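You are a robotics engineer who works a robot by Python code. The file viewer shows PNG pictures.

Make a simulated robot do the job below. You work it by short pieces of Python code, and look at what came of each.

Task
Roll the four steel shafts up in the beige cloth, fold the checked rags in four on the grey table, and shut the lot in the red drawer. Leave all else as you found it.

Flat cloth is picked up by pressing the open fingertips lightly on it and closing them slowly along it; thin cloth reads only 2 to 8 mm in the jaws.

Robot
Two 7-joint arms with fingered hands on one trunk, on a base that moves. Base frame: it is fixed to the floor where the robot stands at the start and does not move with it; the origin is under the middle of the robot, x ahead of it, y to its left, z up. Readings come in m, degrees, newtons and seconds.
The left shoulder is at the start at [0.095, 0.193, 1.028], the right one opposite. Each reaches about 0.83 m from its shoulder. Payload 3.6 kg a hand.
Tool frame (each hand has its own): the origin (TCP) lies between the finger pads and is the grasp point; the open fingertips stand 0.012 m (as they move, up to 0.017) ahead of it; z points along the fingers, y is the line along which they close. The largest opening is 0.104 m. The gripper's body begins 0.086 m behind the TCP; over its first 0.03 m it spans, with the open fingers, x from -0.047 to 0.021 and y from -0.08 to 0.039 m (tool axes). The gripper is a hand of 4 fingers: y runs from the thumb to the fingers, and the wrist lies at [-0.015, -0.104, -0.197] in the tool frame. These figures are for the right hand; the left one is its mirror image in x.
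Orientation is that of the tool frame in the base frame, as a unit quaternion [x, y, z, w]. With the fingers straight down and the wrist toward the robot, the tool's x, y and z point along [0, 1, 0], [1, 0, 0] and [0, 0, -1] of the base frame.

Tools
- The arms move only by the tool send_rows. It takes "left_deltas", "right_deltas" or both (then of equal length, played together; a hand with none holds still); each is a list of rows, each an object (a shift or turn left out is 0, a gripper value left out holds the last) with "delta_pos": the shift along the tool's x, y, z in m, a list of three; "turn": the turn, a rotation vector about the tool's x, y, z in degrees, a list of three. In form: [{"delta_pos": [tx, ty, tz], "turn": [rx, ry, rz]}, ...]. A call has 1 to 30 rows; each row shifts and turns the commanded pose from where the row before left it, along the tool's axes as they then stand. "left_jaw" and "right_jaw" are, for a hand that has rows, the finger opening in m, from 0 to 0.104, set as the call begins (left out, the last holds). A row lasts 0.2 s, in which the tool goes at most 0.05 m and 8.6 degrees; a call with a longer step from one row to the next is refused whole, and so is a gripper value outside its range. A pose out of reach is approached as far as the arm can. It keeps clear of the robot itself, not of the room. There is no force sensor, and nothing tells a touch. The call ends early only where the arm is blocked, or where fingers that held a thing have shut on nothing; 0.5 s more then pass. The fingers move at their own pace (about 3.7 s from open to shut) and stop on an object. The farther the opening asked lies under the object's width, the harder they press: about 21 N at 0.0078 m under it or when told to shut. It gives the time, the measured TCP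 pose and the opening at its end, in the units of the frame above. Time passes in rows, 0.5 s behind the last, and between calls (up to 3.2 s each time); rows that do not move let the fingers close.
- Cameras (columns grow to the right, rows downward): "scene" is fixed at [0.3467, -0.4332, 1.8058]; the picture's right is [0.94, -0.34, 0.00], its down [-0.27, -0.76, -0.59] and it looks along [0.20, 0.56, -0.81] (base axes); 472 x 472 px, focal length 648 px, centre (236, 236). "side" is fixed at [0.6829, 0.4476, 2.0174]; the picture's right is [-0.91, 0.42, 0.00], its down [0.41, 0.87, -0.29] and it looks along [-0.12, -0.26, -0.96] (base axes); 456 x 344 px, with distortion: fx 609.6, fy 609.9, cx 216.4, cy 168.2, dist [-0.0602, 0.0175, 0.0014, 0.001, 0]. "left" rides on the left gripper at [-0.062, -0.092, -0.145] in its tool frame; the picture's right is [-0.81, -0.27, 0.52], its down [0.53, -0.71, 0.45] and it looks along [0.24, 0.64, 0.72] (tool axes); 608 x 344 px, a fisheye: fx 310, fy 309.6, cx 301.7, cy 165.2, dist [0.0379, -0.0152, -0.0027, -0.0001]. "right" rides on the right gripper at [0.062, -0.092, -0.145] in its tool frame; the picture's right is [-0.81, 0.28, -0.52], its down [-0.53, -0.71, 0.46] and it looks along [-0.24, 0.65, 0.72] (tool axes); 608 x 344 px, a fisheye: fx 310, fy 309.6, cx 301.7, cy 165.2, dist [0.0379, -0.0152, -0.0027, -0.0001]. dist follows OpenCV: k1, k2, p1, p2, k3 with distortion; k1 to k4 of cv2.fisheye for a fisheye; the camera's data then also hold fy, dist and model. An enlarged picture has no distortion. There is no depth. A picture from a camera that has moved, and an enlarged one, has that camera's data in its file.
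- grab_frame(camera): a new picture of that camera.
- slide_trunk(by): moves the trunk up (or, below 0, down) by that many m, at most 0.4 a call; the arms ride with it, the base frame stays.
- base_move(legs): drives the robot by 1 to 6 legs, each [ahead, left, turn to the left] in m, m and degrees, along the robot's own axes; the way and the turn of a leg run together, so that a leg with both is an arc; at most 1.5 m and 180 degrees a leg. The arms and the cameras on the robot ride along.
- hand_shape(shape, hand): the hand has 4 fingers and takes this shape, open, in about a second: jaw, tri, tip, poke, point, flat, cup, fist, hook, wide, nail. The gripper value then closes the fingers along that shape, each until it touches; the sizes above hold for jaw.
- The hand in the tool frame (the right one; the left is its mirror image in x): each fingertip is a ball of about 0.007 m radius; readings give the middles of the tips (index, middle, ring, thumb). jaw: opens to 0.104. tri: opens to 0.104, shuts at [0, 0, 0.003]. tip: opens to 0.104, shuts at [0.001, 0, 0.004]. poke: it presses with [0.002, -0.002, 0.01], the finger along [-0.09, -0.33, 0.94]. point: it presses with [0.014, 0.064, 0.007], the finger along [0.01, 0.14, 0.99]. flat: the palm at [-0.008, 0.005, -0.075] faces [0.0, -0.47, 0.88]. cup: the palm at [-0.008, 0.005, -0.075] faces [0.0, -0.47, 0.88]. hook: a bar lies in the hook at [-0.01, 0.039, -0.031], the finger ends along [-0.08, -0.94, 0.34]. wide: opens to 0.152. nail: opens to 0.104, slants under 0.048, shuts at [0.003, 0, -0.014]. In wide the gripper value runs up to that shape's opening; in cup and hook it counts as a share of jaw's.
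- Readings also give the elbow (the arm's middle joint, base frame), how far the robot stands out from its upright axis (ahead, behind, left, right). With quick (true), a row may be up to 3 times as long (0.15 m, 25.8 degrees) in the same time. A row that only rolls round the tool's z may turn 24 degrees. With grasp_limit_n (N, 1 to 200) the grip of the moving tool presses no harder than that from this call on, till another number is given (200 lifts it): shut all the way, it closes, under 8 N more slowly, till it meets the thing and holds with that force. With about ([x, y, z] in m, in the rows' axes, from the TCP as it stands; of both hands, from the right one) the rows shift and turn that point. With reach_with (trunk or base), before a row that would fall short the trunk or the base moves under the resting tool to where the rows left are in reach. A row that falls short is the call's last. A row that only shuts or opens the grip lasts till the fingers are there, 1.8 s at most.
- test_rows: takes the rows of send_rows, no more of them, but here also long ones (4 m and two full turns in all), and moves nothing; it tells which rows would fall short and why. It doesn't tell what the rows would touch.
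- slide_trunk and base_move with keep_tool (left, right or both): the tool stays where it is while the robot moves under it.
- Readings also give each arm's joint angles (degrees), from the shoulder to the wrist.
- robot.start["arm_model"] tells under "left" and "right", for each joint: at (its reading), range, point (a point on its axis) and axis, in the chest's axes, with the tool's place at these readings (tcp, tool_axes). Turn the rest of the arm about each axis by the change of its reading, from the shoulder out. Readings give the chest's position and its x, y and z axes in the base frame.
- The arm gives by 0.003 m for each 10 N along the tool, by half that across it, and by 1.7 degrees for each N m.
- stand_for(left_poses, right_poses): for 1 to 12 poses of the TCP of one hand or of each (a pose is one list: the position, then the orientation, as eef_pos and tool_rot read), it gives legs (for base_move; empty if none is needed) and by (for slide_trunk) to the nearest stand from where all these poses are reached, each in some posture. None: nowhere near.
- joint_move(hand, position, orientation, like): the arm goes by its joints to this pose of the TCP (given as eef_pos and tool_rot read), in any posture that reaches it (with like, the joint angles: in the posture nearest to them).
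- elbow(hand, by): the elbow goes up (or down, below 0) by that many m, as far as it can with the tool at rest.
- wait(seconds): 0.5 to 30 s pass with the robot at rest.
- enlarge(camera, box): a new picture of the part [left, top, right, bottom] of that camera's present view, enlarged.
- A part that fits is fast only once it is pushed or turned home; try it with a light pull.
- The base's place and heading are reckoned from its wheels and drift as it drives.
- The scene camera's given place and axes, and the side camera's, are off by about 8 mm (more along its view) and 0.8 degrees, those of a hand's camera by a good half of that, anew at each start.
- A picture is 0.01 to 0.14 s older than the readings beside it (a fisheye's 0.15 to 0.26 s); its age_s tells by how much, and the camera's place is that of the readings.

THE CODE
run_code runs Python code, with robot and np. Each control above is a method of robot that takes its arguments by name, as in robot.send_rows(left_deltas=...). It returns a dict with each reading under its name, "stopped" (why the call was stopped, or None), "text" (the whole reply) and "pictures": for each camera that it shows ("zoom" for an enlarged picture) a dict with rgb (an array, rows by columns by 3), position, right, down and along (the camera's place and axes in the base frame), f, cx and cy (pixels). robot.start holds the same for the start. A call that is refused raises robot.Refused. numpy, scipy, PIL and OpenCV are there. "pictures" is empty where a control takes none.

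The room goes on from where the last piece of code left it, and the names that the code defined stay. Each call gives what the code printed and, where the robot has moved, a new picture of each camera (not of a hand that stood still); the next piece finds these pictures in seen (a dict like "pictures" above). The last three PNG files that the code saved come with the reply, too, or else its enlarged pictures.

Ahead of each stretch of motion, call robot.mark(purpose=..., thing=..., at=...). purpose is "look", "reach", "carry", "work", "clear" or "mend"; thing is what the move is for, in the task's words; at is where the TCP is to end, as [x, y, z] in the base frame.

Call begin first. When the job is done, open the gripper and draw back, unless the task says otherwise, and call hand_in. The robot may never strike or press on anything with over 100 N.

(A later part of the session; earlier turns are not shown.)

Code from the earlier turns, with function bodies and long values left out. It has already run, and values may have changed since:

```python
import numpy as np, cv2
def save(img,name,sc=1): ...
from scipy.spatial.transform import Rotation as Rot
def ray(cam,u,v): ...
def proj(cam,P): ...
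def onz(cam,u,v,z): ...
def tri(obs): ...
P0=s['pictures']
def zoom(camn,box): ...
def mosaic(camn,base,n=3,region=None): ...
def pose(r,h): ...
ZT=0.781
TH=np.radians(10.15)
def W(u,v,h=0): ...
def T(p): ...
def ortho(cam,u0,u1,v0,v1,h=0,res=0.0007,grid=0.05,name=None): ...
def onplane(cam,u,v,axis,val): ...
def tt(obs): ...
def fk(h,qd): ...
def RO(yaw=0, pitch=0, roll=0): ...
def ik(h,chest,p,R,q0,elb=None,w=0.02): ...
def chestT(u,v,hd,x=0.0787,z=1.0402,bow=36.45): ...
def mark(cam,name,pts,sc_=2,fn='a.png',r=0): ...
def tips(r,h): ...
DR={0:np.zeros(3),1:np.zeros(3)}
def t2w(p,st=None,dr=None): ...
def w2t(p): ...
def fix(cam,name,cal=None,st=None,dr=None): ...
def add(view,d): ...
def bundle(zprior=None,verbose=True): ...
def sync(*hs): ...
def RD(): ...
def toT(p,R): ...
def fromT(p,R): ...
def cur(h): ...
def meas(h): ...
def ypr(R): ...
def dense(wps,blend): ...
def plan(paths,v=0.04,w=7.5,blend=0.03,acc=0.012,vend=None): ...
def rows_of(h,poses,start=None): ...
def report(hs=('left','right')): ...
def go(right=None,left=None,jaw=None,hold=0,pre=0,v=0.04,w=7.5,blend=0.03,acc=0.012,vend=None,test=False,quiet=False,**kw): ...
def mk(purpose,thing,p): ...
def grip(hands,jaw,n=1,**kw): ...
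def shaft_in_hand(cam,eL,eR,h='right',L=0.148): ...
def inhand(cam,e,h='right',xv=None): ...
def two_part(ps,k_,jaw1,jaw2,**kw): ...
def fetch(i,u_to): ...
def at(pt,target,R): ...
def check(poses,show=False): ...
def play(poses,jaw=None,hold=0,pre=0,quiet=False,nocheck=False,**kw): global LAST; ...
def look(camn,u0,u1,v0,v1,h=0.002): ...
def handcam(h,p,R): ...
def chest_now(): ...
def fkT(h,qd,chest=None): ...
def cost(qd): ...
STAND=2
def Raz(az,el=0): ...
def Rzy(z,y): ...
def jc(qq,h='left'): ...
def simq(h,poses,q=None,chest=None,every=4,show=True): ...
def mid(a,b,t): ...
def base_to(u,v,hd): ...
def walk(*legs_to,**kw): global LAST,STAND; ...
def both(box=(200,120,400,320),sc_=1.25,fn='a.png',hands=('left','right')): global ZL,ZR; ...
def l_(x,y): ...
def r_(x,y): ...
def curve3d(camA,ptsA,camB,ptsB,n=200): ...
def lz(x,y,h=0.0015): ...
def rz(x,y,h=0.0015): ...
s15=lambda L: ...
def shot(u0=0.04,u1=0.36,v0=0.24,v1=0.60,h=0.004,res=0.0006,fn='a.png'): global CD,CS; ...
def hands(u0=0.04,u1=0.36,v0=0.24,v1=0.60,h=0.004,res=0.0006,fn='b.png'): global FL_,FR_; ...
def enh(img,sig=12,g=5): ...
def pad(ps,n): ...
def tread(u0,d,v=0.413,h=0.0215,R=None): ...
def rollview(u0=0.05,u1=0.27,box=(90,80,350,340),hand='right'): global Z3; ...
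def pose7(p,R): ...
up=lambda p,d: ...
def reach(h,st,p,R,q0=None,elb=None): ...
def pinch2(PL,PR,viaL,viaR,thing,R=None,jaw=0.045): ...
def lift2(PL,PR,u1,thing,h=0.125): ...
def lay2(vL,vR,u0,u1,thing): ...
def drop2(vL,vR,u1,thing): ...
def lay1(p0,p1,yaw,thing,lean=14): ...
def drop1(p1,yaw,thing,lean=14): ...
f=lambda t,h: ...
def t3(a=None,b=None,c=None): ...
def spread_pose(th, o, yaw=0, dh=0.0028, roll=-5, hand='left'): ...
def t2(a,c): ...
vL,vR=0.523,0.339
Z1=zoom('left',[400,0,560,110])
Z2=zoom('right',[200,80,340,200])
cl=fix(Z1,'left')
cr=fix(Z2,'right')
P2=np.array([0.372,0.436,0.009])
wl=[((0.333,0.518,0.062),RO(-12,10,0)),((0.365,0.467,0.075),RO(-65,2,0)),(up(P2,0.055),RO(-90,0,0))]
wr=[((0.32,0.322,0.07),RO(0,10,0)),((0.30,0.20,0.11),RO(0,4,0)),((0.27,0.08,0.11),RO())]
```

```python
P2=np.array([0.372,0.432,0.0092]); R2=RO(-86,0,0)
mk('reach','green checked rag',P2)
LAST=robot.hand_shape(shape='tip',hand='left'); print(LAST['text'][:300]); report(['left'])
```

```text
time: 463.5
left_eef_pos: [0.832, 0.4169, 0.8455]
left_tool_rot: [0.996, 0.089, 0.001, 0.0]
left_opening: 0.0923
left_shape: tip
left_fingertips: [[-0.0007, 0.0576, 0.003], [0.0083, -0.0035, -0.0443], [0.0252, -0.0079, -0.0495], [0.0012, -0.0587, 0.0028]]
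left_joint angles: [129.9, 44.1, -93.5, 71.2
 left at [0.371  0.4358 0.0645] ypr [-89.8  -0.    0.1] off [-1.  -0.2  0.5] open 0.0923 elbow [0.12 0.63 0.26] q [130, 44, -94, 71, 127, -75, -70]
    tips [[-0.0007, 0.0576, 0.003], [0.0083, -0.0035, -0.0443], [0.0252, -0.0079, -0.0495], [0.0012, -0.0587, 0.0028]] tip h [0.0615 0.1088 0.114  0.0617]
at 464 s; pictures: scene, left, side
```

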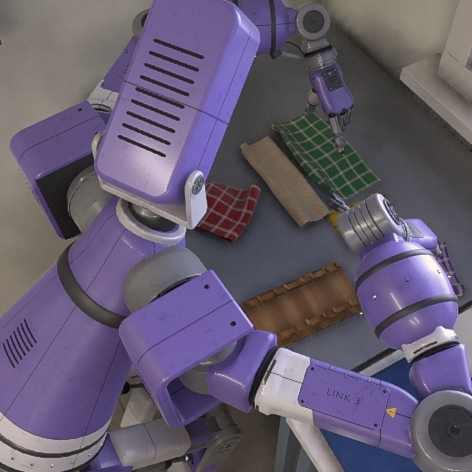

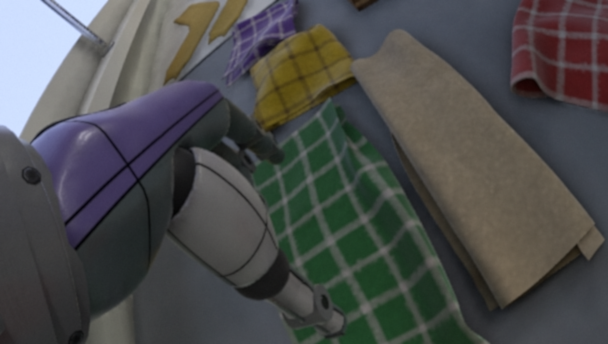

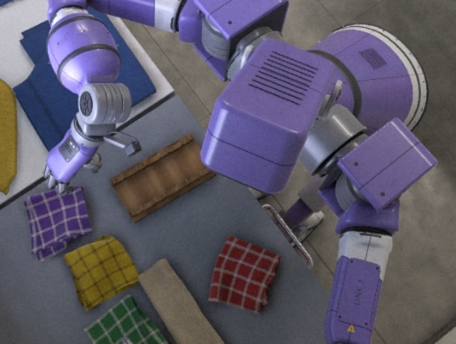

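```python
go(left=[(up(P2,0.03),R2),(P2,R2)],jaw=0.04,v=0.006,acc=0.004,vend=0.002,blend=0.01)
grip(['left'],0.0,n=2,grasp_limit_n=20)
both(box=(60,20,400,344),hands=('left',),fn='b.png')
shot(0.26,0.50,0.26,0.62,0.004,0.0005)
```

```text
t 468.8 rows 12
 left at [0.3717 0.4314 0.0129] ypr [-85.7  -0.    0.2] off [-0.3 -0.6  3.7] open 0.0408 elbow [0.12 0.64 0.24] q [126, 45, -96, 74, 126, -67, -69]
    tips [[0.0002, 0.0269, 0.0039], [0.0089, -0.0047, -0.0466], [0.0247, -0.0075, -0.0559], [0.0007, -0.0279, 0.0029]] tip h [0.009  0.0595 0.0689 0.01  ]
t 471.9 rows 2
 left at [0.3714 0.4311 0.0129] ypr [-85.7  -0.1   0.2] off [-0.6 -0.9  3.7] open 0.0 elbow [0.12 0.64 0.24] q [126, 45, -96, 74, 126, -67, -69]
    tips [[-0.0017, 0.0039, 0.0038], [0.0096, -0.004, -0.0543], [0.024, -0.007, -0.0621], [0.001, -0.0097, 0.0034]] tip h [0.0091 0.0672 0.0751 0.0095]
at 472 s; pictures: scene, left, side, b.png, a.png
```

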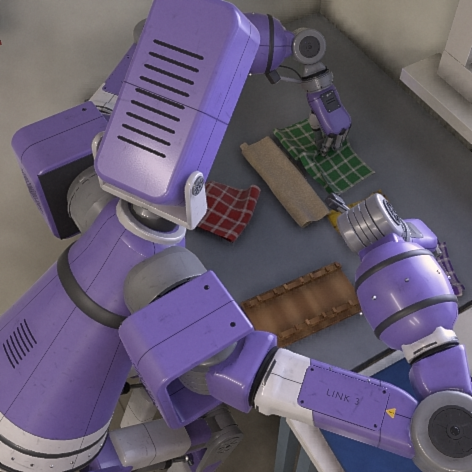

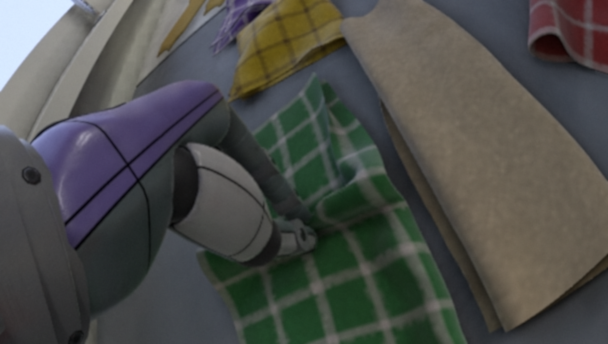

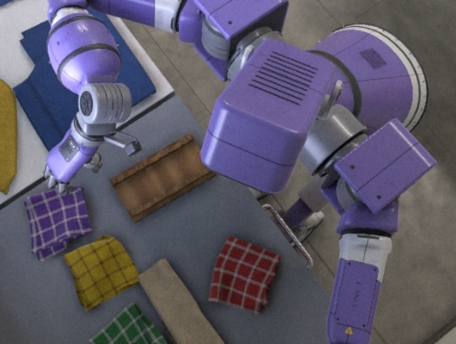

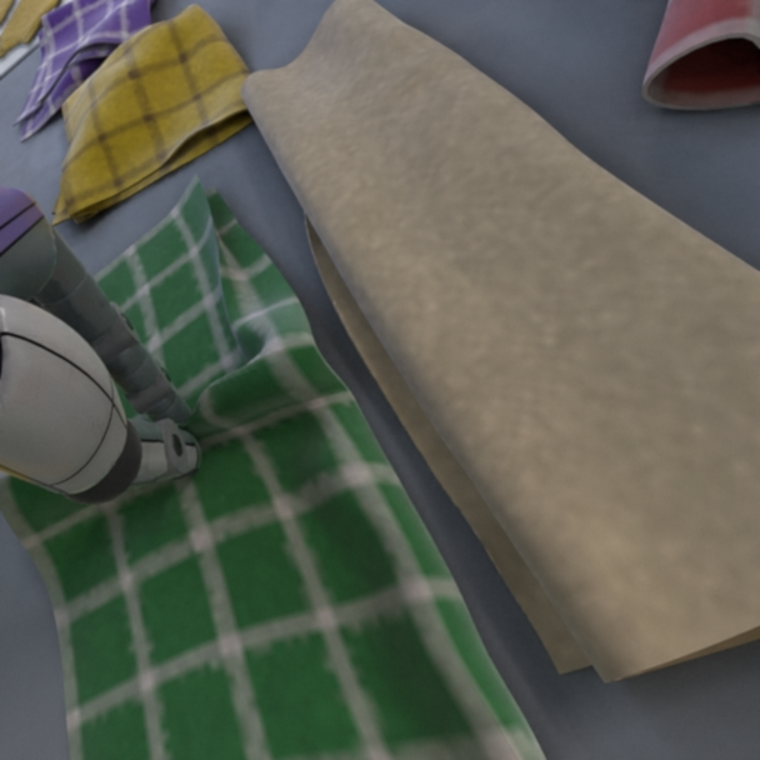

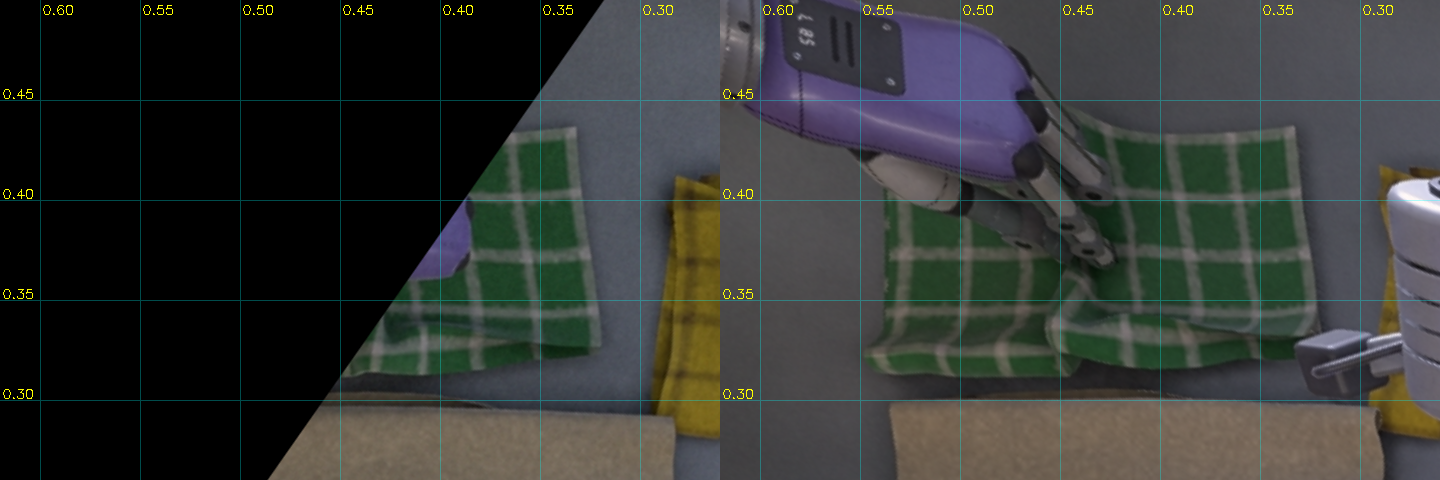

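```python
yw=-70; R3=RO(yw,0,0); p0=np.array([0.412,0.527,0.142]); p1=np.array([0.402,0.352])
wl=[(up(P2,0.06),R2),((0.39,0.47,0.128),RO(-78,0,0)),(p0,R3)]
f=lambda t,h:(*(p0[:2]+t*(p1-p0[:2])),h)
w2=[(f(0.2,0.100),RO(yw,2,0)),(f(0.6,0.054),RO(yw,6,0)),(f(1.0,0.026),RO(yw,14,0))]
ps=plan({'left':wl+w2},0.024,7.5,0.03,0.007); ok=check(ps,True); o=simq('left',ps['left'],every=3)
if ok:
    mk('work','green checked rag',p0)
    go(left=wl,v=0.022,acc=0.006,blend=0.03)
    both(box=(60,20,400,344),hands=('left',),fn='b.png')
    Z3=look('scene',0.32,0.52,0.42,0.64,0.07); save(Z3['rgb'],'a.png',1.3)
```

```text
every row is in reach
left fingertips at the last pose, as now bent (base frame): [[0.875, 0.336, 0.803], [0.888, 0.336, 0.861], [0.901, 0.344, 0.869], [0.871, 0.349, 0.806]]
left 0 [119.  45. -84.  73. 118. -72. -66.] tcp [0.37 0.43 0.01] elbow [0.11 0.63 0.22] wrist [0.38 0.54 0.21] err 0.0
left 3 [114.  43. -66.  73. 109. -83. -60.] tcp [0.37 0.43 0.06] elbow [0.11 0.63 0.21] wrist [0.38 0.54 0.26] err 0.0
left 6 [118.  42. -59.  67. 105. -90. -56.] tcp [0.39 0.47 0.12] elbow [0.11 0.63 0.22] wrist [0.38 0.57 0.32] err 0.0
left 9 [119.  42. -56.  58. 100. -92. -56.] tcp [0.41 0.51 0.12] elbow [0.12 0.62 0.23] wrist [0.39 0.61 0.32] err 0.0
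left 12 [113.  40. -58.  67.  96. -86. -48.] tcp [0.41 0.46 0.08] elbow [0.12 0.62 0.2 ] wrist [0.39 0.55 0.28] err 0.0
left 15 [112.  34. -62.  72.  90. -82. -39.] tcp [0.4  0.4  0.05] elbow [0.14 0.59 0.19] wrist [0.39 0.48 0.26] err 0.0
left 18 [113.  28. -66.  71.  86. -82. -33.] tcp [0.4  0.36 0.03] elbow [0.15 0.56 0.19] wrist [0.4  0.41 0.24] err 0.0
left 19 [113.  27. -67.  71.  85. -82. -32.] tcp [0.4  0.35 0.03] elbow [0.15 0.56 0.19] wrist [0.4  0.41 0.24] err 0.0
t 475.1 rows 13
 left at [0.411  0.5274 0.1422] ypr [-70.   -0.    0.1] off [-1.   0.4  0.2] open 0.0 elbow [0.11 0.64 0.3 ] q [138, 45, -94, 54, 127, -81, -63]
    tips [[-0.0017, 0.0039, 0.0038], [0.0092, -0.0031, -0.0595], [0.0252, -0.0034, -0.0664], [0.001, -0.0097, 0.0034]] tip h [0.1384 0.2017 0.2086 0.1388]
at 476 s; pictures: scene, left, side, b.png, a.png
```

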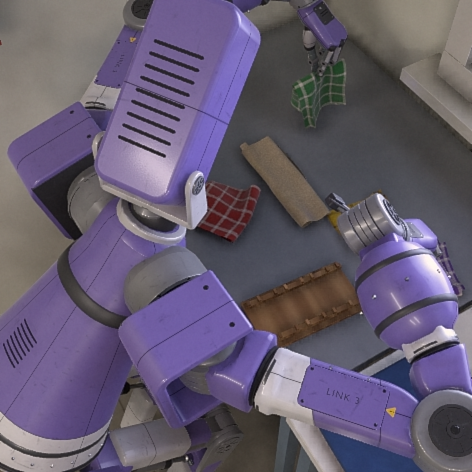

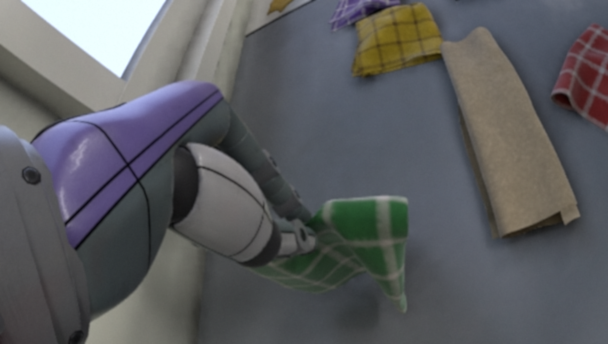

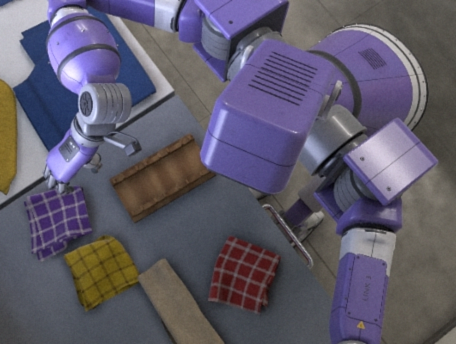

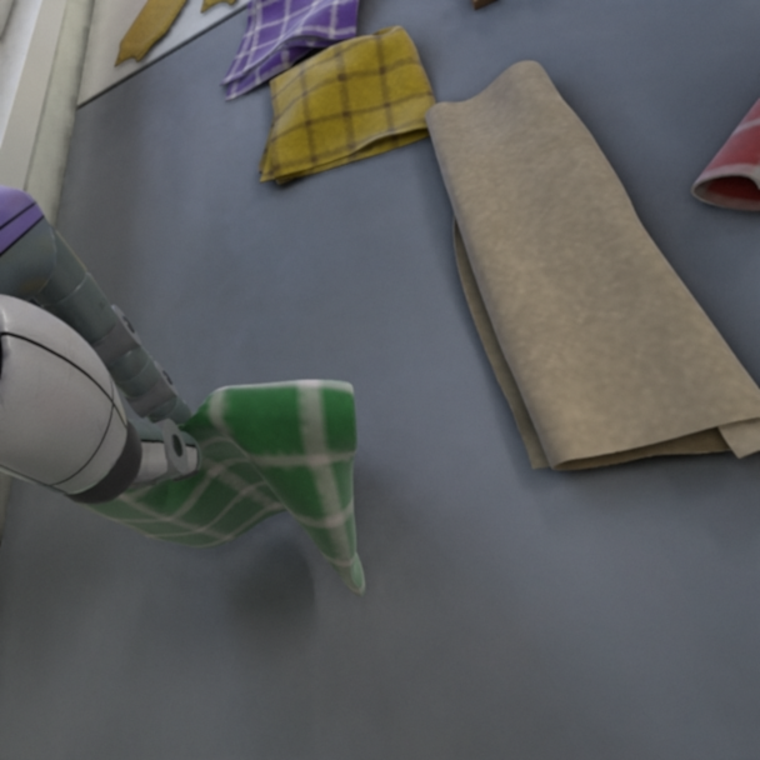

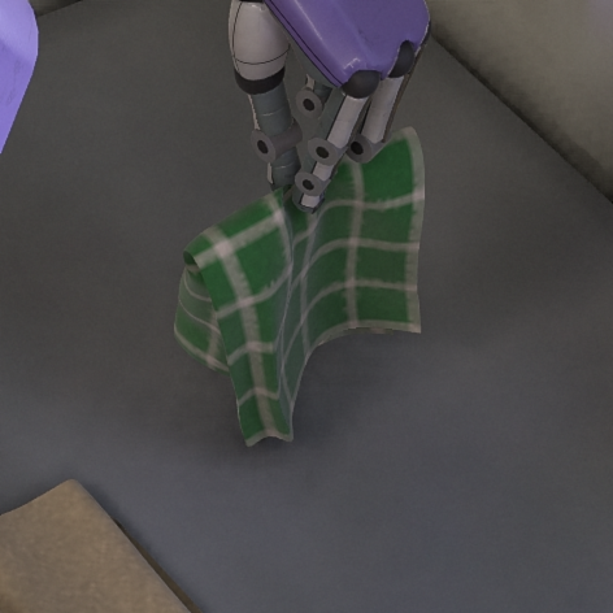

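```python
lay1(p0,p1,yw,'green checked rag')
both(box=(60,20,400,344),hands=('left',),fn='b.png')
shot(0.28,0.54,0.26,0.54,0.006,0.0004)
```

```text
t 480.4 rows 15
 left at [0.4007 0.3521 0.0263] ypr [-70.1  13.8  -0. ] off [-1.3  0.1  0.3] open 0.0 elbow [0.16 0.57 0.28] q [135, 29, -105, 72, 114, -62, -36]
    tips [[-0.0017, 0.0039, 0.0038], [0.0092, -0.0031, -0.0595], [0.0252, -0.0034, -0.0664], [0.001, -0.0097, 0.0034]] tip h [0.0217 0.0848 0.0916 0.0253]
at 480 s; pictures: scene, left, side, b.png, a.png
```

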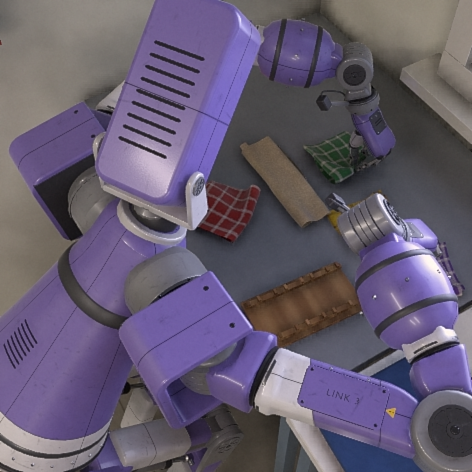

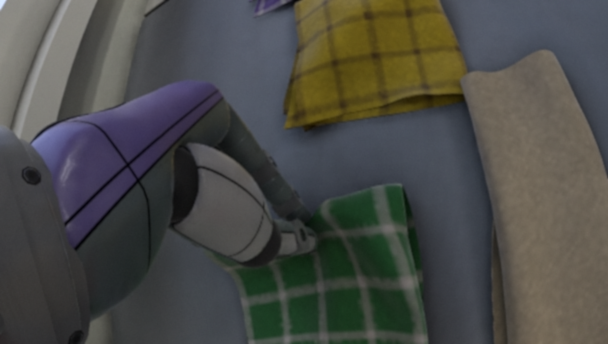

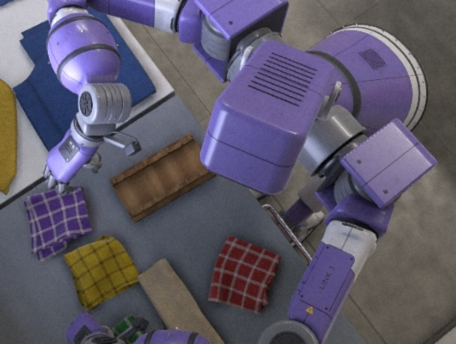

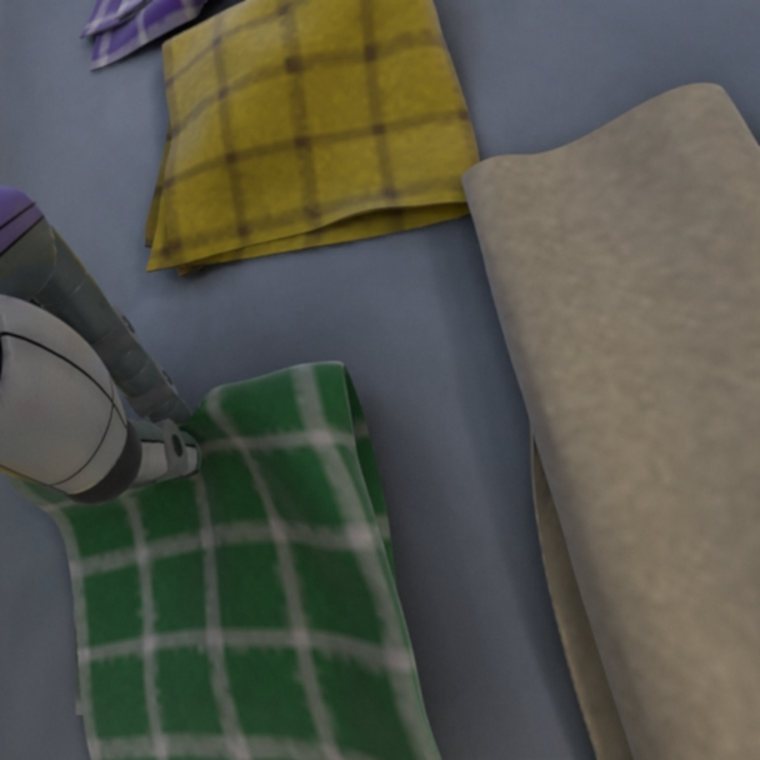

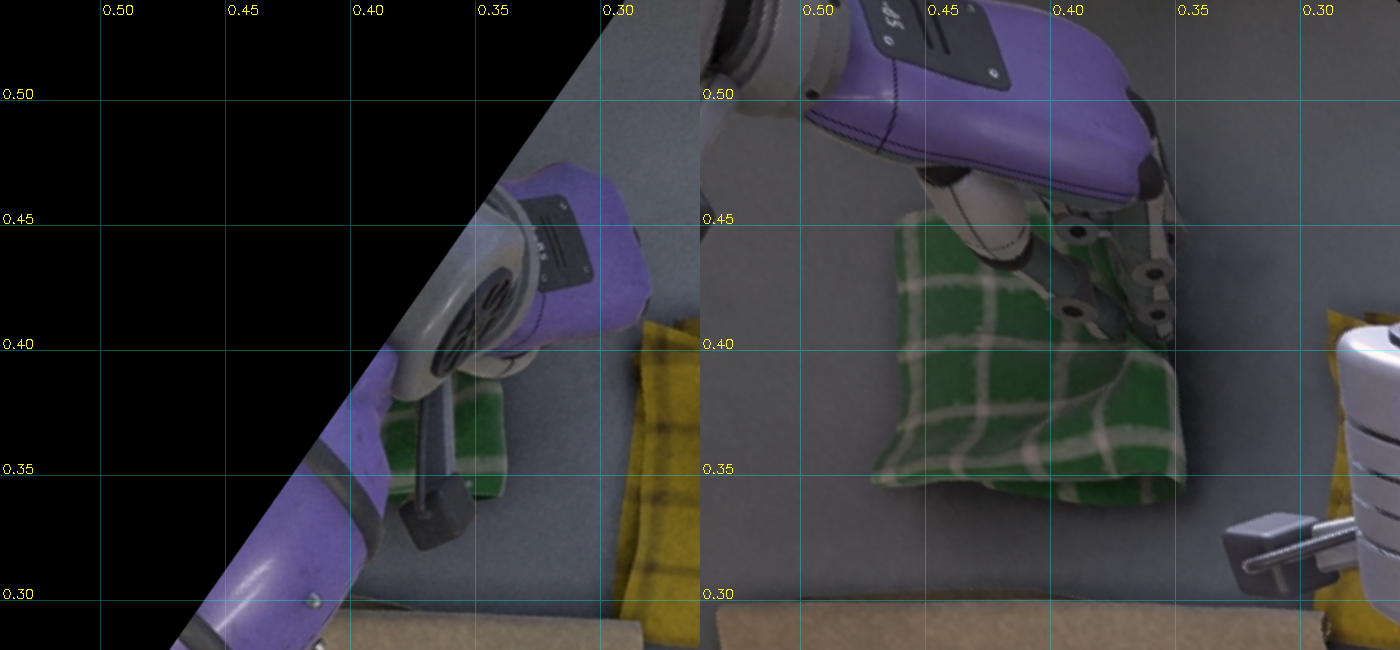

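```python
Z1=look('scene',0.33,0.47,0.33,0.49,0.012); save(enh(Z1['rgb'],30,2.5),'a.png',1.6)
Z2=zoom('right',[0,0,130,100]); save(enh(Z2['rgb'],30,2.5),'b.png',1.5)
Z3=zoom('left',[230,170,450,344]); save(enh(Z3['rgb'],30,2.5),'c.png',1.3)
```

```text
at 480 s; pictures: a.png, b.png, c.png
```

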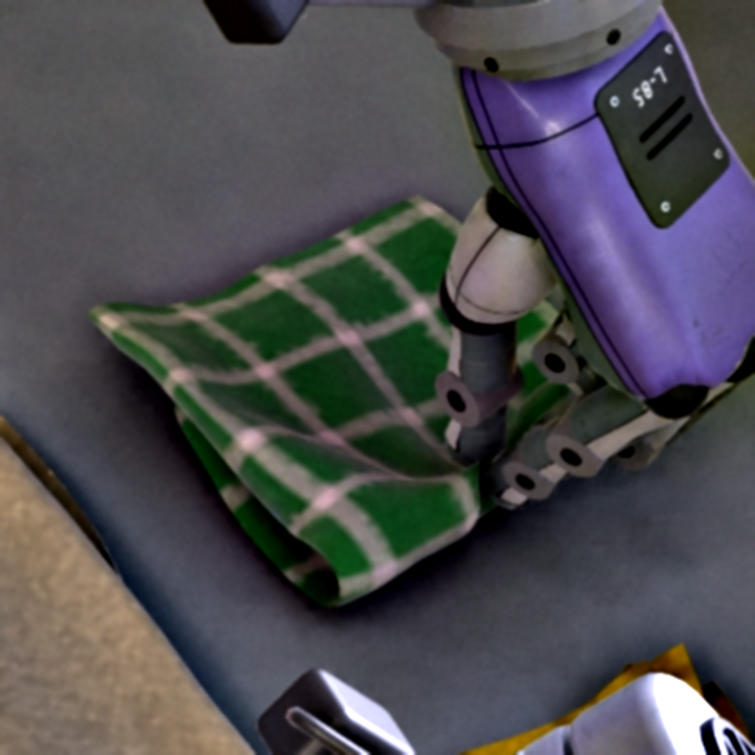

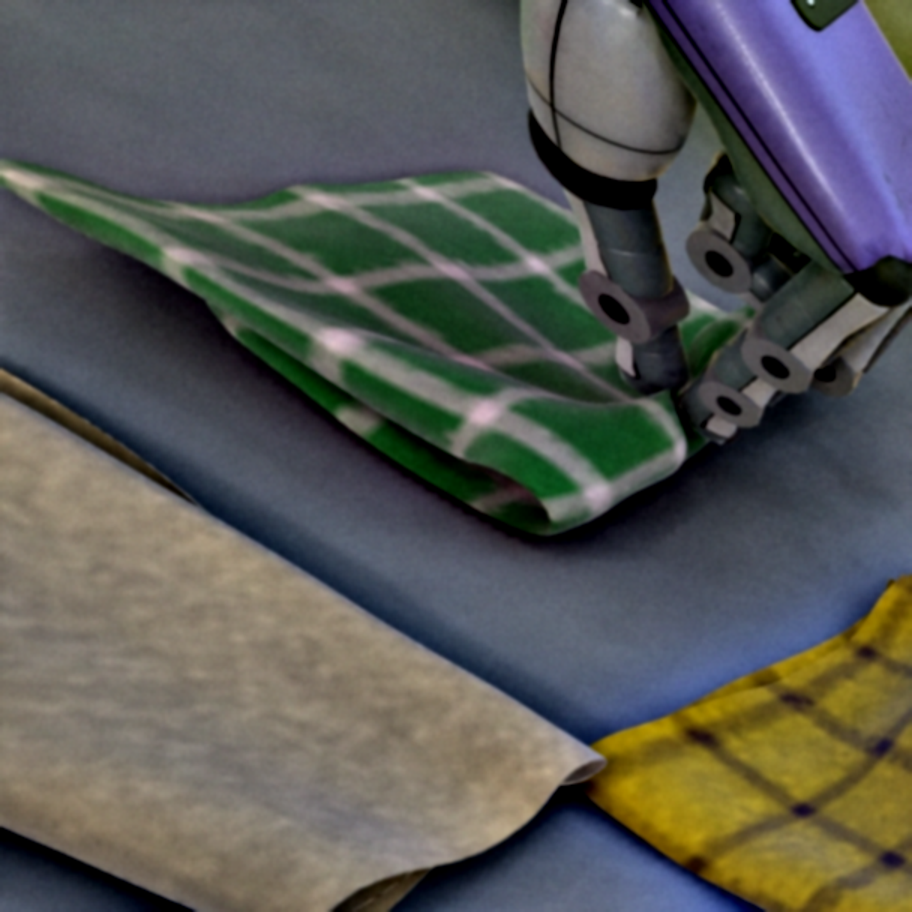

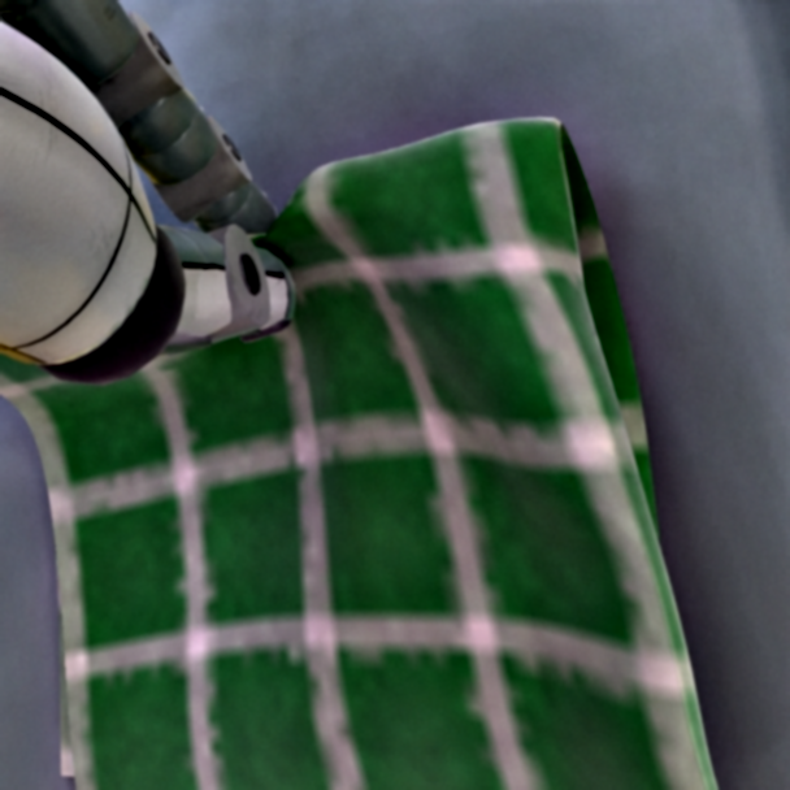

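```python
d=np.array([np.cos(np.radians(-85)),np.sin(np.radians(-85)),0]); p=np.array([p1[0],p1[1],0.026])
wl=[(p+0.008*d+[0,0,-0.003],RO(yw,12,0)),(p+0.016*d+[-0.012,0,0.045],RO(yw+8,4,0))]
mk('clear','green checked rag',wl[-1][0]); go(left=wl,jaw=0.032,pre=4,v=0.012,acc=0.005,blend=0.005)
both(box=(60,20,400,344),hands=('left',),fn='b.png')
shot(0.28,0.54,0.26,0.54,0.006,0.0004)
Z2=zoom('right',[0,0,130,100]); save(enh(Z2['rgb'],30,2.5),'c.png',1.3)
```

```text
t 483.5 rows 11
 left at [0.3908 0.3353 0.0719] ypr [-61.8   3.9   0. ] off [-0.6 -0.8  0.9] open 0.0356 elbow [0.14 0.6  0.3 ] q [138, 36, -104, 84, 113, -54, -23]
    tips [[0.0002, 0.0251, 0.0033], [0.0091, -0.003, -0.0475], [0.0251, -0.0059, -0.0572], [-0.0004, -0.024, 0.0032]] tip h [0.0669 0.1195 0.1294 0.0703]
at 484 s; pictures: scene, left, side, b.png, a.png, c.png
```

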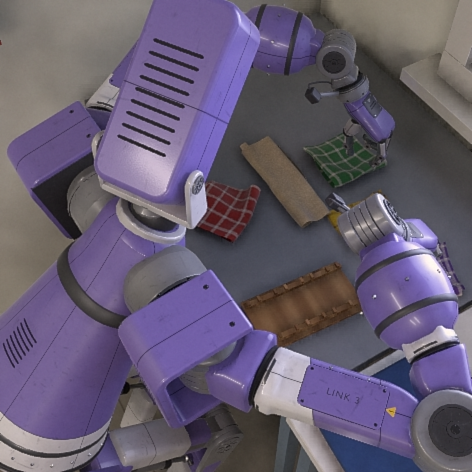

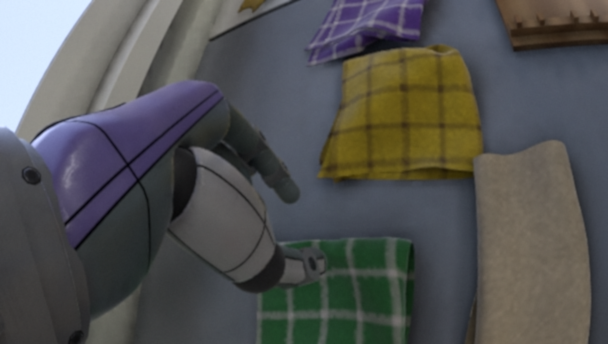

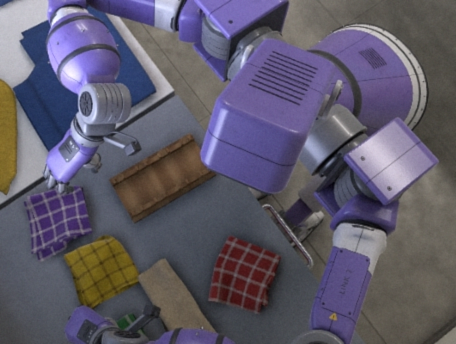

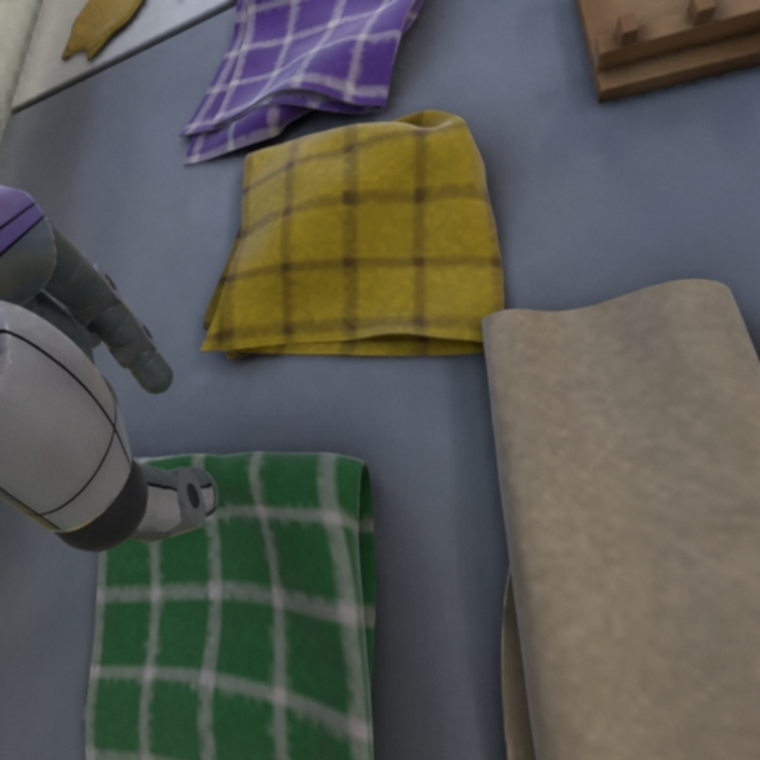

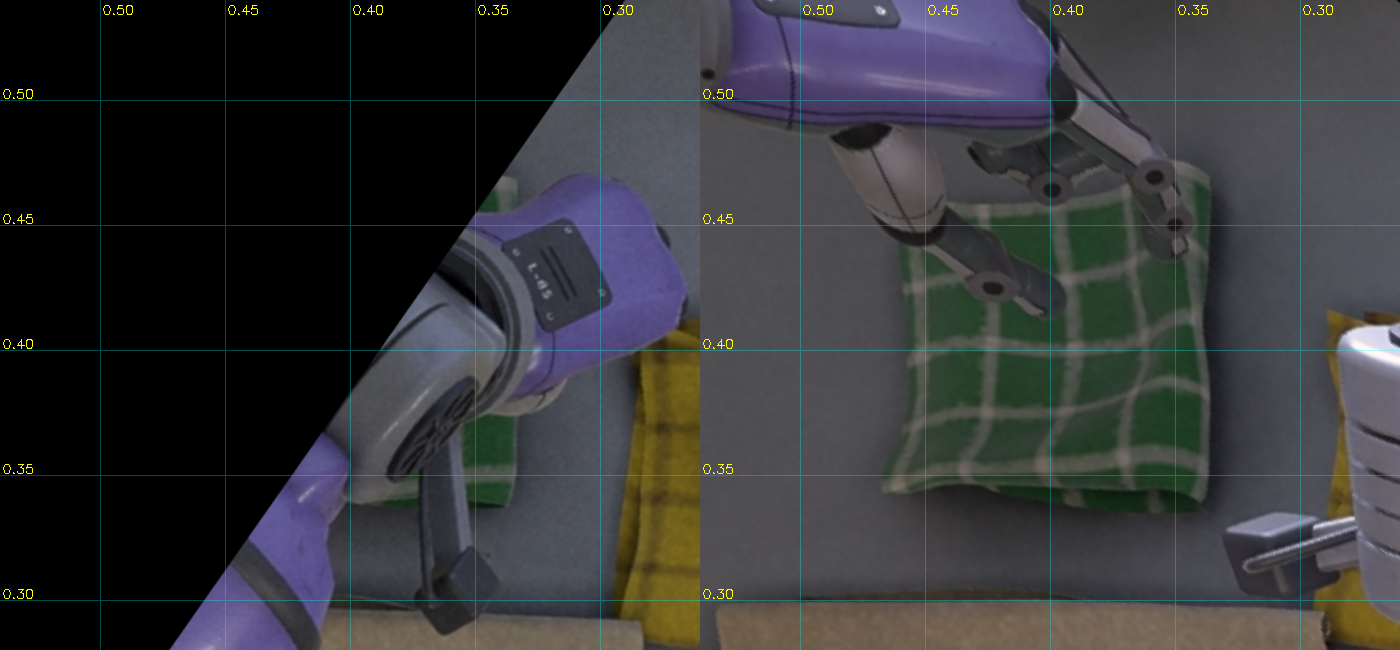

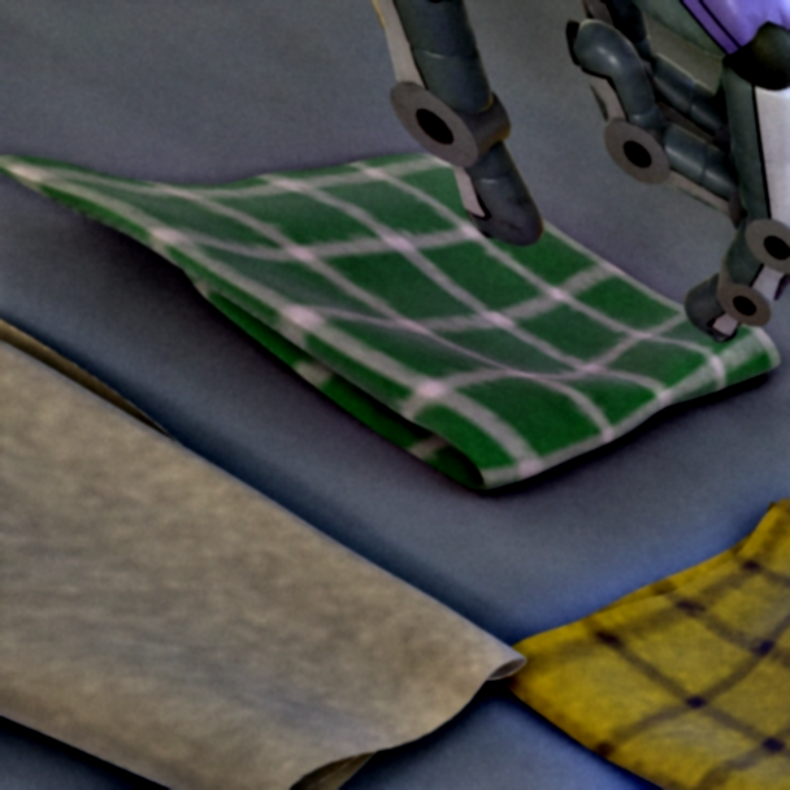

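```python
qN=np.array([125,30,-85,90,70,-65,20.]); qF=np.array([125,30,-85,90,-110,65,-130.])
TASK={'green':('right',(0.40,0.358,0.01),RO(90)),'greenUp':('right',(0.38,0.358,0.14),RO(90)),'yellow':('right',(0.345,0.192,0.01),RO(85)),'purple':('right',(0.348,0.056,0.01),RO(67)),'red':('right',(0.133,0.382,0.01),RO(126)),
 'roll':('right',(0.266,0.412,0.012),RO(0)),'layfar':('right',(-0.07,0.64,0.0),RO(90)),'laymid':('right',(-0.07,0.42,-0.095),RO(90,-10)),'laynear':('right',(-0.07,0.16,-0.095),RO(90,-10)),'laynearUp':('right',(-0.07,0.30,0.02),RO(90)),
 'rolllay':('right',(-0.17,0.30,-0.10),RO(0)),'rolllay2':('right',(-0.17,0.45,-0.10),RO(0)),
 'hshut':('left',(-0.03,0.385,-0.075),RO(0,-35)),'hopen':('left',(-0.31,0.385,-0.075),RO(0,-35)),'Lroll':('left',(0.266,0.412,0.012),RO(0)),'Lrolllay':('left',(-0.15,0.4,-0.10),RO(0))}
for st in [(-0.30,-0.05,60),(-0.29,-0.06,75),(-0.33,-0.06,68)]:
    print(st)
    for k,(h,p,R) in TASK.items():
        q,e,pts=reach(h,st,p,R,q0=qN,elb=0.22 if p[2]>-0.05 else 0.17)
        print(f'  {k:9s}{h:6s}',np.round(q).astype(int).tolist(),'err',round(e,3),'elbow',np.round(pts[3],2),'wrist',np.round(pts[5],2))
```

```text
(-0.3, -0.05, 60)
  green    right  [119, 42, -79, 30, 109, -62, -49] err 0.0 elbow [0.2  0.06 0.22] wrist [0.41 0.25 0.21]
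  greenUp  right  [115, 31, -8, 41, 43, -93, -43] err 0.0 elbow [0.18 0.09 0.22] wrist [0.39 0.25 0.34]
  yellow   right  [86, 83, -52, 91, 99, -53, -23] err 0.0 elbow [ 0.21 -0.17  0.22] wrist [0.35 0.09 0.21]
  purple   right  [141, 108, -108, 106, 91, -51, -11] err 0.0 elbow [ 0.14 -0.28  0.22] wrist [ 0.32 -0.05  0.21]
  red      right  [119, 50, -86, 88, 105, -56, -35] err 0.0 elbow [0.22 0.02 0.22] wrist [0.21 0.31 0.21]
  roll     right  [121, 32, -87, 70, 49, -94, 98] err 0.0 elbow [0.17 0.11 0.22] wrist [0.16 0.4  0.21]
  layfar   right  [120, -20, -84, 15, 77, -50, 6] err 0.0 elbow [-0.06  0.25  0.22] wrist [-0.05  0.54  0.2 ]
  laymid   right  [112, 29, -106, 112, 21, -56, 79] err 0.0 elbow [0.16 0.11 0.17] wrist [-0.05  0.28  0.08]
  laynear  right  [101, 62, -131, 144, -30, -56, 96] err 0.053 elbow [ 0.21 -0.08  0.16] wrist [-0.02  0.03  0.03]
  laynearUpright  [120, 42, -91, 140, 48, -77, 72] err 0.0 elbow [0.2  0.06 0.22] wrist [-0.05  0.2   0.22]
  rolllay  right  [112, -8, -107, 101, 68, -115, 172] err 0.002 elbow [0.   0.22 0.16] wrist [-0.27  0.29  0.1 ]
  rolllay2 right  [112, -22, -103, 57, 60, -105, 141] err 0.0 elbow [-0.07  0.24  0.17] wrist [-0.27  0.44  0.1 ]
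  hshut    left   [110, 45, -113, 108, -62, -15, 133] err 0.0 elbow [-0.48  0.43  0.17] wrist [-0.23  0.4   0.03]
  hopen    left   [136, 93, -147, 118, 11, 31, 39] err 0.0 elbow [-0.69  0.29  0.22] wrist [-0.51  0.4   0.03]
  Lroll    left   [121, -23, -90, 20, 98, -44, -21] err 0.041 elbow [-0.15  0.29  0.22] wrist [0.11 0.4  0.2 ]
  Lrolllay left   [104, 55, -93, 117, 65, -41, 7] err 0.0 elbow [-0.53  0.41  0.17] wrist [-0.25  0.42  0.1 ]
(-0.29, -0.06, 75)
  green    right  [111, 70, -74, 52, 109, -58, -41] err 0.0 elbow [0.23 0.03 0.22] wrist [0.41 0.25 0.21]
  greenUp  right  [106, 65, -32, 58, 79, -85, -30] err 0.0 elbow [0.23 0.05 0.22] wrist [0.39 0.25 0.34]
  yellow   right  [142, 108, -108, 96, 100, -54, -26] err 0.0 elbow [ 0.2  -0.16  0.22] wrist [0.35 0.09 0.21]
  purple   right  [134, 130, -99, 107, 95, -52, -19] err 0.0 elbow [ 0.12 -0.26  0.22] wrist [ 0.32 -0.05  0.21]
  red      right  [110, 73, -77, 99, 103, -55, -32] err 0.0 elbow [0.23 0.02 0.22] wrist [0.21 0.31 0.21]
  roll     right  [118, 56, -84, 85, 49, -97, 103] err 0.0 elbow [0.2  0.11 0.22] wrist [0.16 0.4  0.21]
  layfar   right  [121, 15, -91, 56, 67, -54, 34] err 0.0 elbow [0.05 0.27 0.22] wrist [-0.05  0.54  0.2 ]
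  laymid   right  [109, 47, -104, 121, 16, -61, 84] err 0.0 elbow [0.18 0.14 0.17] wrist [-0.05  0.28  0.08]
  laynear  right  [31, 77, -76, 144, -55, -56, 101] err 0.063 elbow [ 0.21 -0.1   0.15] wrist [-0.03  0.    0.01]
  laynearUpright  [118, 58, -87, 144, 52, -80, 73] err 0.019 elbow [0.21 0.1  0.22] wrist [-0.05  0.22  0.22]
  rolllay  right  [111, 10, -103, 108, 70, -115, 172] err 0.025 elbow [0.02 0.26 0.16] wrist [-0.26  0.31  0.1 ]
  rolllay2 right  [113, -2, -101, 74, 63, -109, 152] err 0.0 elbow [-0.04  0.28  0.17] wrist [-0.27  0.44  0.1 ]
  hshut    left   [114, 25, -115, 95, 88, 10, -13] err 0.0 elbow [-0.48  0.38  0.17] wrist [-0.23  0.4   0.03]
  hopen    left   [83, 73, -82, 110, 164, -31, -112] err 0.0 elbow [-0.71  0.24  0.17] wrist [-0.51  0.4   0.03]
  Lroll    left   [117, -23, -90, 42, 86, -34, -10] err 0.104 elbow [-0.24  0.31  0.2 ] wrist [0.04 0.38 0.18]
  Lrolllay left   [111, 35, -98, 104, 76, -40, -4] err 0.0 elbow [-0.53  0.37  0.17] wrist [-0.25  0.42  0.1 ]
(-0.33, -0.06, 68)
  green    right  [119, 43, -64, 11, 101, -67, -62] err 0.005 elbow [0.16 0.11 0.23] wrist [0.41 0.25 0.21]
  greenUp  right  [121, 38, 3, 27, 32, -91, -53] err 0.0 elbow [0.16 0.11 0.25] wrist [0.39 0.25 0.34]
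  yellow   right  [170, 93, -138, 84, 107, -52, -33] err 0.0 elbow [ 0.18 -0.15  0.23] wrist [0.35 0.09 0.21]
  purple   right  [138, 115, -103, 98, 97, -53, -20] err 0.0 elbow [ 0.12 -0.25  0.22] wrist [ 0.32 -0.05  0.21]
  red      right  [116, 62, -83, 86, 108, -58, -41] err 0.0 elbow [0.19 0.02 0.22] wrist [0.21 0.31 0.21]
  roll     right  [119, 44, -85, 71, 48, -92, 95] err 0.0 elbow [0.16 0.11 0.22] wrist [0.16 0.4  0.21]
  layfar   right  [121, 3, -90, 39, 76, -50, 19] err 0.0 elbow [-0.01  0.25  0.22] wrist [-0.05  0.54  0.2 ]
  laymid   right  [110, 43, -102, 115, 20, -53, 77] err 0.0 elbow [0.15 0.1  0.17] wrist [-0.05  0.28  0.08]
  laynear  right  [27, 81, -54, 144, -28, -39, 86] err 0.049 elbow [ 0.17 -0.15  0.18] wrist [-0.02  0.02  0.04]
  laynearUpright  [118, 58, -88, 142, 49, -74, 67] err 0.0 elbow [0.19 0.04 0.22] wrist [-0.05  0.2   0.22]
  rolllay  right  [112, 7, -105, 109, 67, -115, 172] err 0.006 elbow [0.01 0.23 0.16] wrist [-0.27  0.29  0.1 ]
  rolllay2 right  [113, -6, -101, 69, 60, -107, 145] err 0.0 elbow [-0.06  0.25  0.17] wrist [-0.27  0.44  0.1 ]
  hshut    left   [113, 27, -114, 96, -72, -12, 148] err 0.0 elbow [-0.48  0.4   0.17] wrist [-0.23  0.4   0.03]
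  hopen    left   [65, 76, -66, 115, 164, -25, -112] err 0.0 elbow [-0.73  0.27  0.16] wrist [-0.51  0.4   0.03]
  Lroll    left   [118, -23, -90, 34, 88, -33, -12] err 0.103 elbow [-0.23  0.3   0.21] wrist [0.04 0.38 0.18]
  Lrolllay left   [110, 38, -97, 105, 71, -40, 3] err 0.0 elbow [-0.53  0.4   0.17] wrist [-0.25  0.42  0.1 ]
at 484 s; pictures: none, as the robot has not moved
```

```python
st=(-0.30,-0.055,65); ch=chestT(*st)
# where the hands end up after the walk
def carried(h,st):
    x,y,th=LAST['robot x, y, heading']; b=T(t2w([x,y,ZT]))[:2]; hd=th-np.degrees(TH-DR[STAND][2])
    p,R=cur(h); Rz=Rot.from_euler('z',st[2]-hd,degrees=True)
    return Rz.apply(p-[b[0],b[1],0])+[st[0],st[1],0],Rz*R
for h in ('left','right'):
    p,R=carried(h,st); print(h,np.round(p,3),np.round(ypr(R),1))
p,R=carried('left',st)
for pit,side in [(-30,0),(-40,0),(-35,20),(-35,-20)]:
    Rh=RO(0,pit,0)*Rot.from_euler('y',side,degrees=True)
    B=np.array([-0.028,0.385,-0.078]); z=Rh.apply([0,0,1])
    poses=[(p+(B-0.05*z-p)*t,mid(R,Rh,t)) for t in np.linspace(0,1,9)]+[(B-[d,0,0],Rh) for d in np.linspace(0,0.32,9)]
    o=simq('left',poses,chest=ch,show=False); print(pit,side,np.round(z,2))
    for i in (0,4,8,9,11,13,15,17): print('   ',np.round(o[i][0]).astype(int).tolist(),'elbow',np.round(o[i][1][3],2),round(o[i][2],4))
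Z=look('side',-0.06,0.02,0.28,0.49,-0.075); save(Z['rgb'],'a.png',1.3)
save(robot.grab_frame(camera='side')['pictures']['side']['rgb'],'c.png',2)
print([np.round(T(fix(P0[c],c)['position']),2) for c in ('scene','side')])
```

```text
left [-0.114  0.526  0.071] [-0.  4. -0.]
right [0.055 0.298 0.11 ] [62.  0.  0.]
-30 0 [ 0.5   0.   -0.87]
    [131, 37, -92, 83, 105, -60, -21] elbow [-0.47  0.42  0.27] 0.0
    [101, 42, -68, 104, 82, -49, -11] elbow [-0.51  0.4   0.15] 0.0
    [77, 41, -60, 112, 64, -30, -10] elbow [-0.53  0.35  0.07] 0.0
    [75, 35, -63, 104, 64, -27, -16] elbow [-0.5   0.34  0.05] 0.0
    [69, 49, -60, 113, 76, -23, -26] elbow [-0.58  0.33  0.07] 0.0
    [55, 61, -47, 118, 98, -24, -49] elbow [-0.64  0.29  0.09] 0.0
    [28, 67, -20, 119, 119, -31, -73] elbow [-0.69  0.24  0.11] 0.0
    [5, 57, 13, 116, 121, -51, -80] elbow [-0.7   0.17  0.09] 0.0
-40 0 [ 0.64  0.   -0.77]
    [131, 37, -92, 83, 105, -60, -21] elbow [-0.47  0.42  0.27] 0.0
    [98, 45, -66, 105, 83, -44, -15] elbow [-0.53  0.39  0.14] 0.0
    [70, 43, -59, 111, 82, -18, -33] elbow [-0.55  0.33  0.05] 0.0
    [68, 35, -58, 101, 86, -18, -43] elbow [-0.51  0.32  0.03] 0.0
    [54, 44, -43, 110, 99, -25, -58] elbow [-0.58  0.28  0.02] 0.0
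    [35, 47, -22, 114, 109, -36, -71] elbow [-0.62  0.23  0.03] 0.0
    [19, 44, 1, 114, 115, -50, -79] elbow [-0.65  0.17  0.03] 0.0
    [10, 40, 18, 110, 119, -66, -84] elbow [-0.66  0.13  0.03] 0.0
-35 20 [ 0.54  0.34 -0.77]
    [131, 37, -92, 83, 105, -60, -21] elbow [-0.47  0.42  0.27] 0.0
    [99, 45, -69, 114, 60, -46, 4] elbow [-0.52  0.39  0.14] 0.0
    [61, 37, -56, 124, 11, -33, 14] elbow [-0.54  0.3   0.01] 0.0
    [62, 32, -58, 113, 11, -26, 12] elbow [-0.51  0.29  0.  ] 0.0
    [54, 46, -53, 122, 12, -20, 13] elbow [-0.59  0.28  0.03] 0.0
    [42, 60, -44, 127, 12, -9, 15] elbow [-0.66  0.26  0.08] 0.0
    [16, 71, -22, 127, 14, 5, 15] elbow [-0.7   0.22  0.13] 0.0
    [-25, 74, 16, 124, 10, 21, 20] elbow [-0.73  0.19  0.19] 0.0
-35 -20 [ 0.54 -0.34 -0.77]
    [131, 37, -92, 83, 105, -60, -21] elbow [-0.47  0.42  0.27] 0.0
    [98, 39, -62, 93, 98, -54, -26] elbow [-0.5   0.4   0.14] 0.0
    [71, 31, -43, 91, 106, -50, -48] elbow [-0.49  0.33  0.03] 0.0
    [68, 25, -44, 86, 103, -48, -52] elbow [-0.46  0.31  0.01] 0.0
    [59, 34, -35, 95, 106, -54, -55] elbow [-0.53  0.29  0.01] 0.0
    [48, 41, -23, 100, 112, -60, -60] elbow [-0.58  0.26  0.01] 0.0
    [36, 46, -10, 101, 118, -68, -66] elbow [-0.62  0.23  0.03] 0.0
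    [26, 49, 4, 98, 124, -78, -73] elbow [-0.65  0.2   0.04] 0.0
[array([-0.25, -0.31,  1.02]), array([0.23, 0.5 , 1.24])]
at 484 s; pictures: a.png, c.png
```

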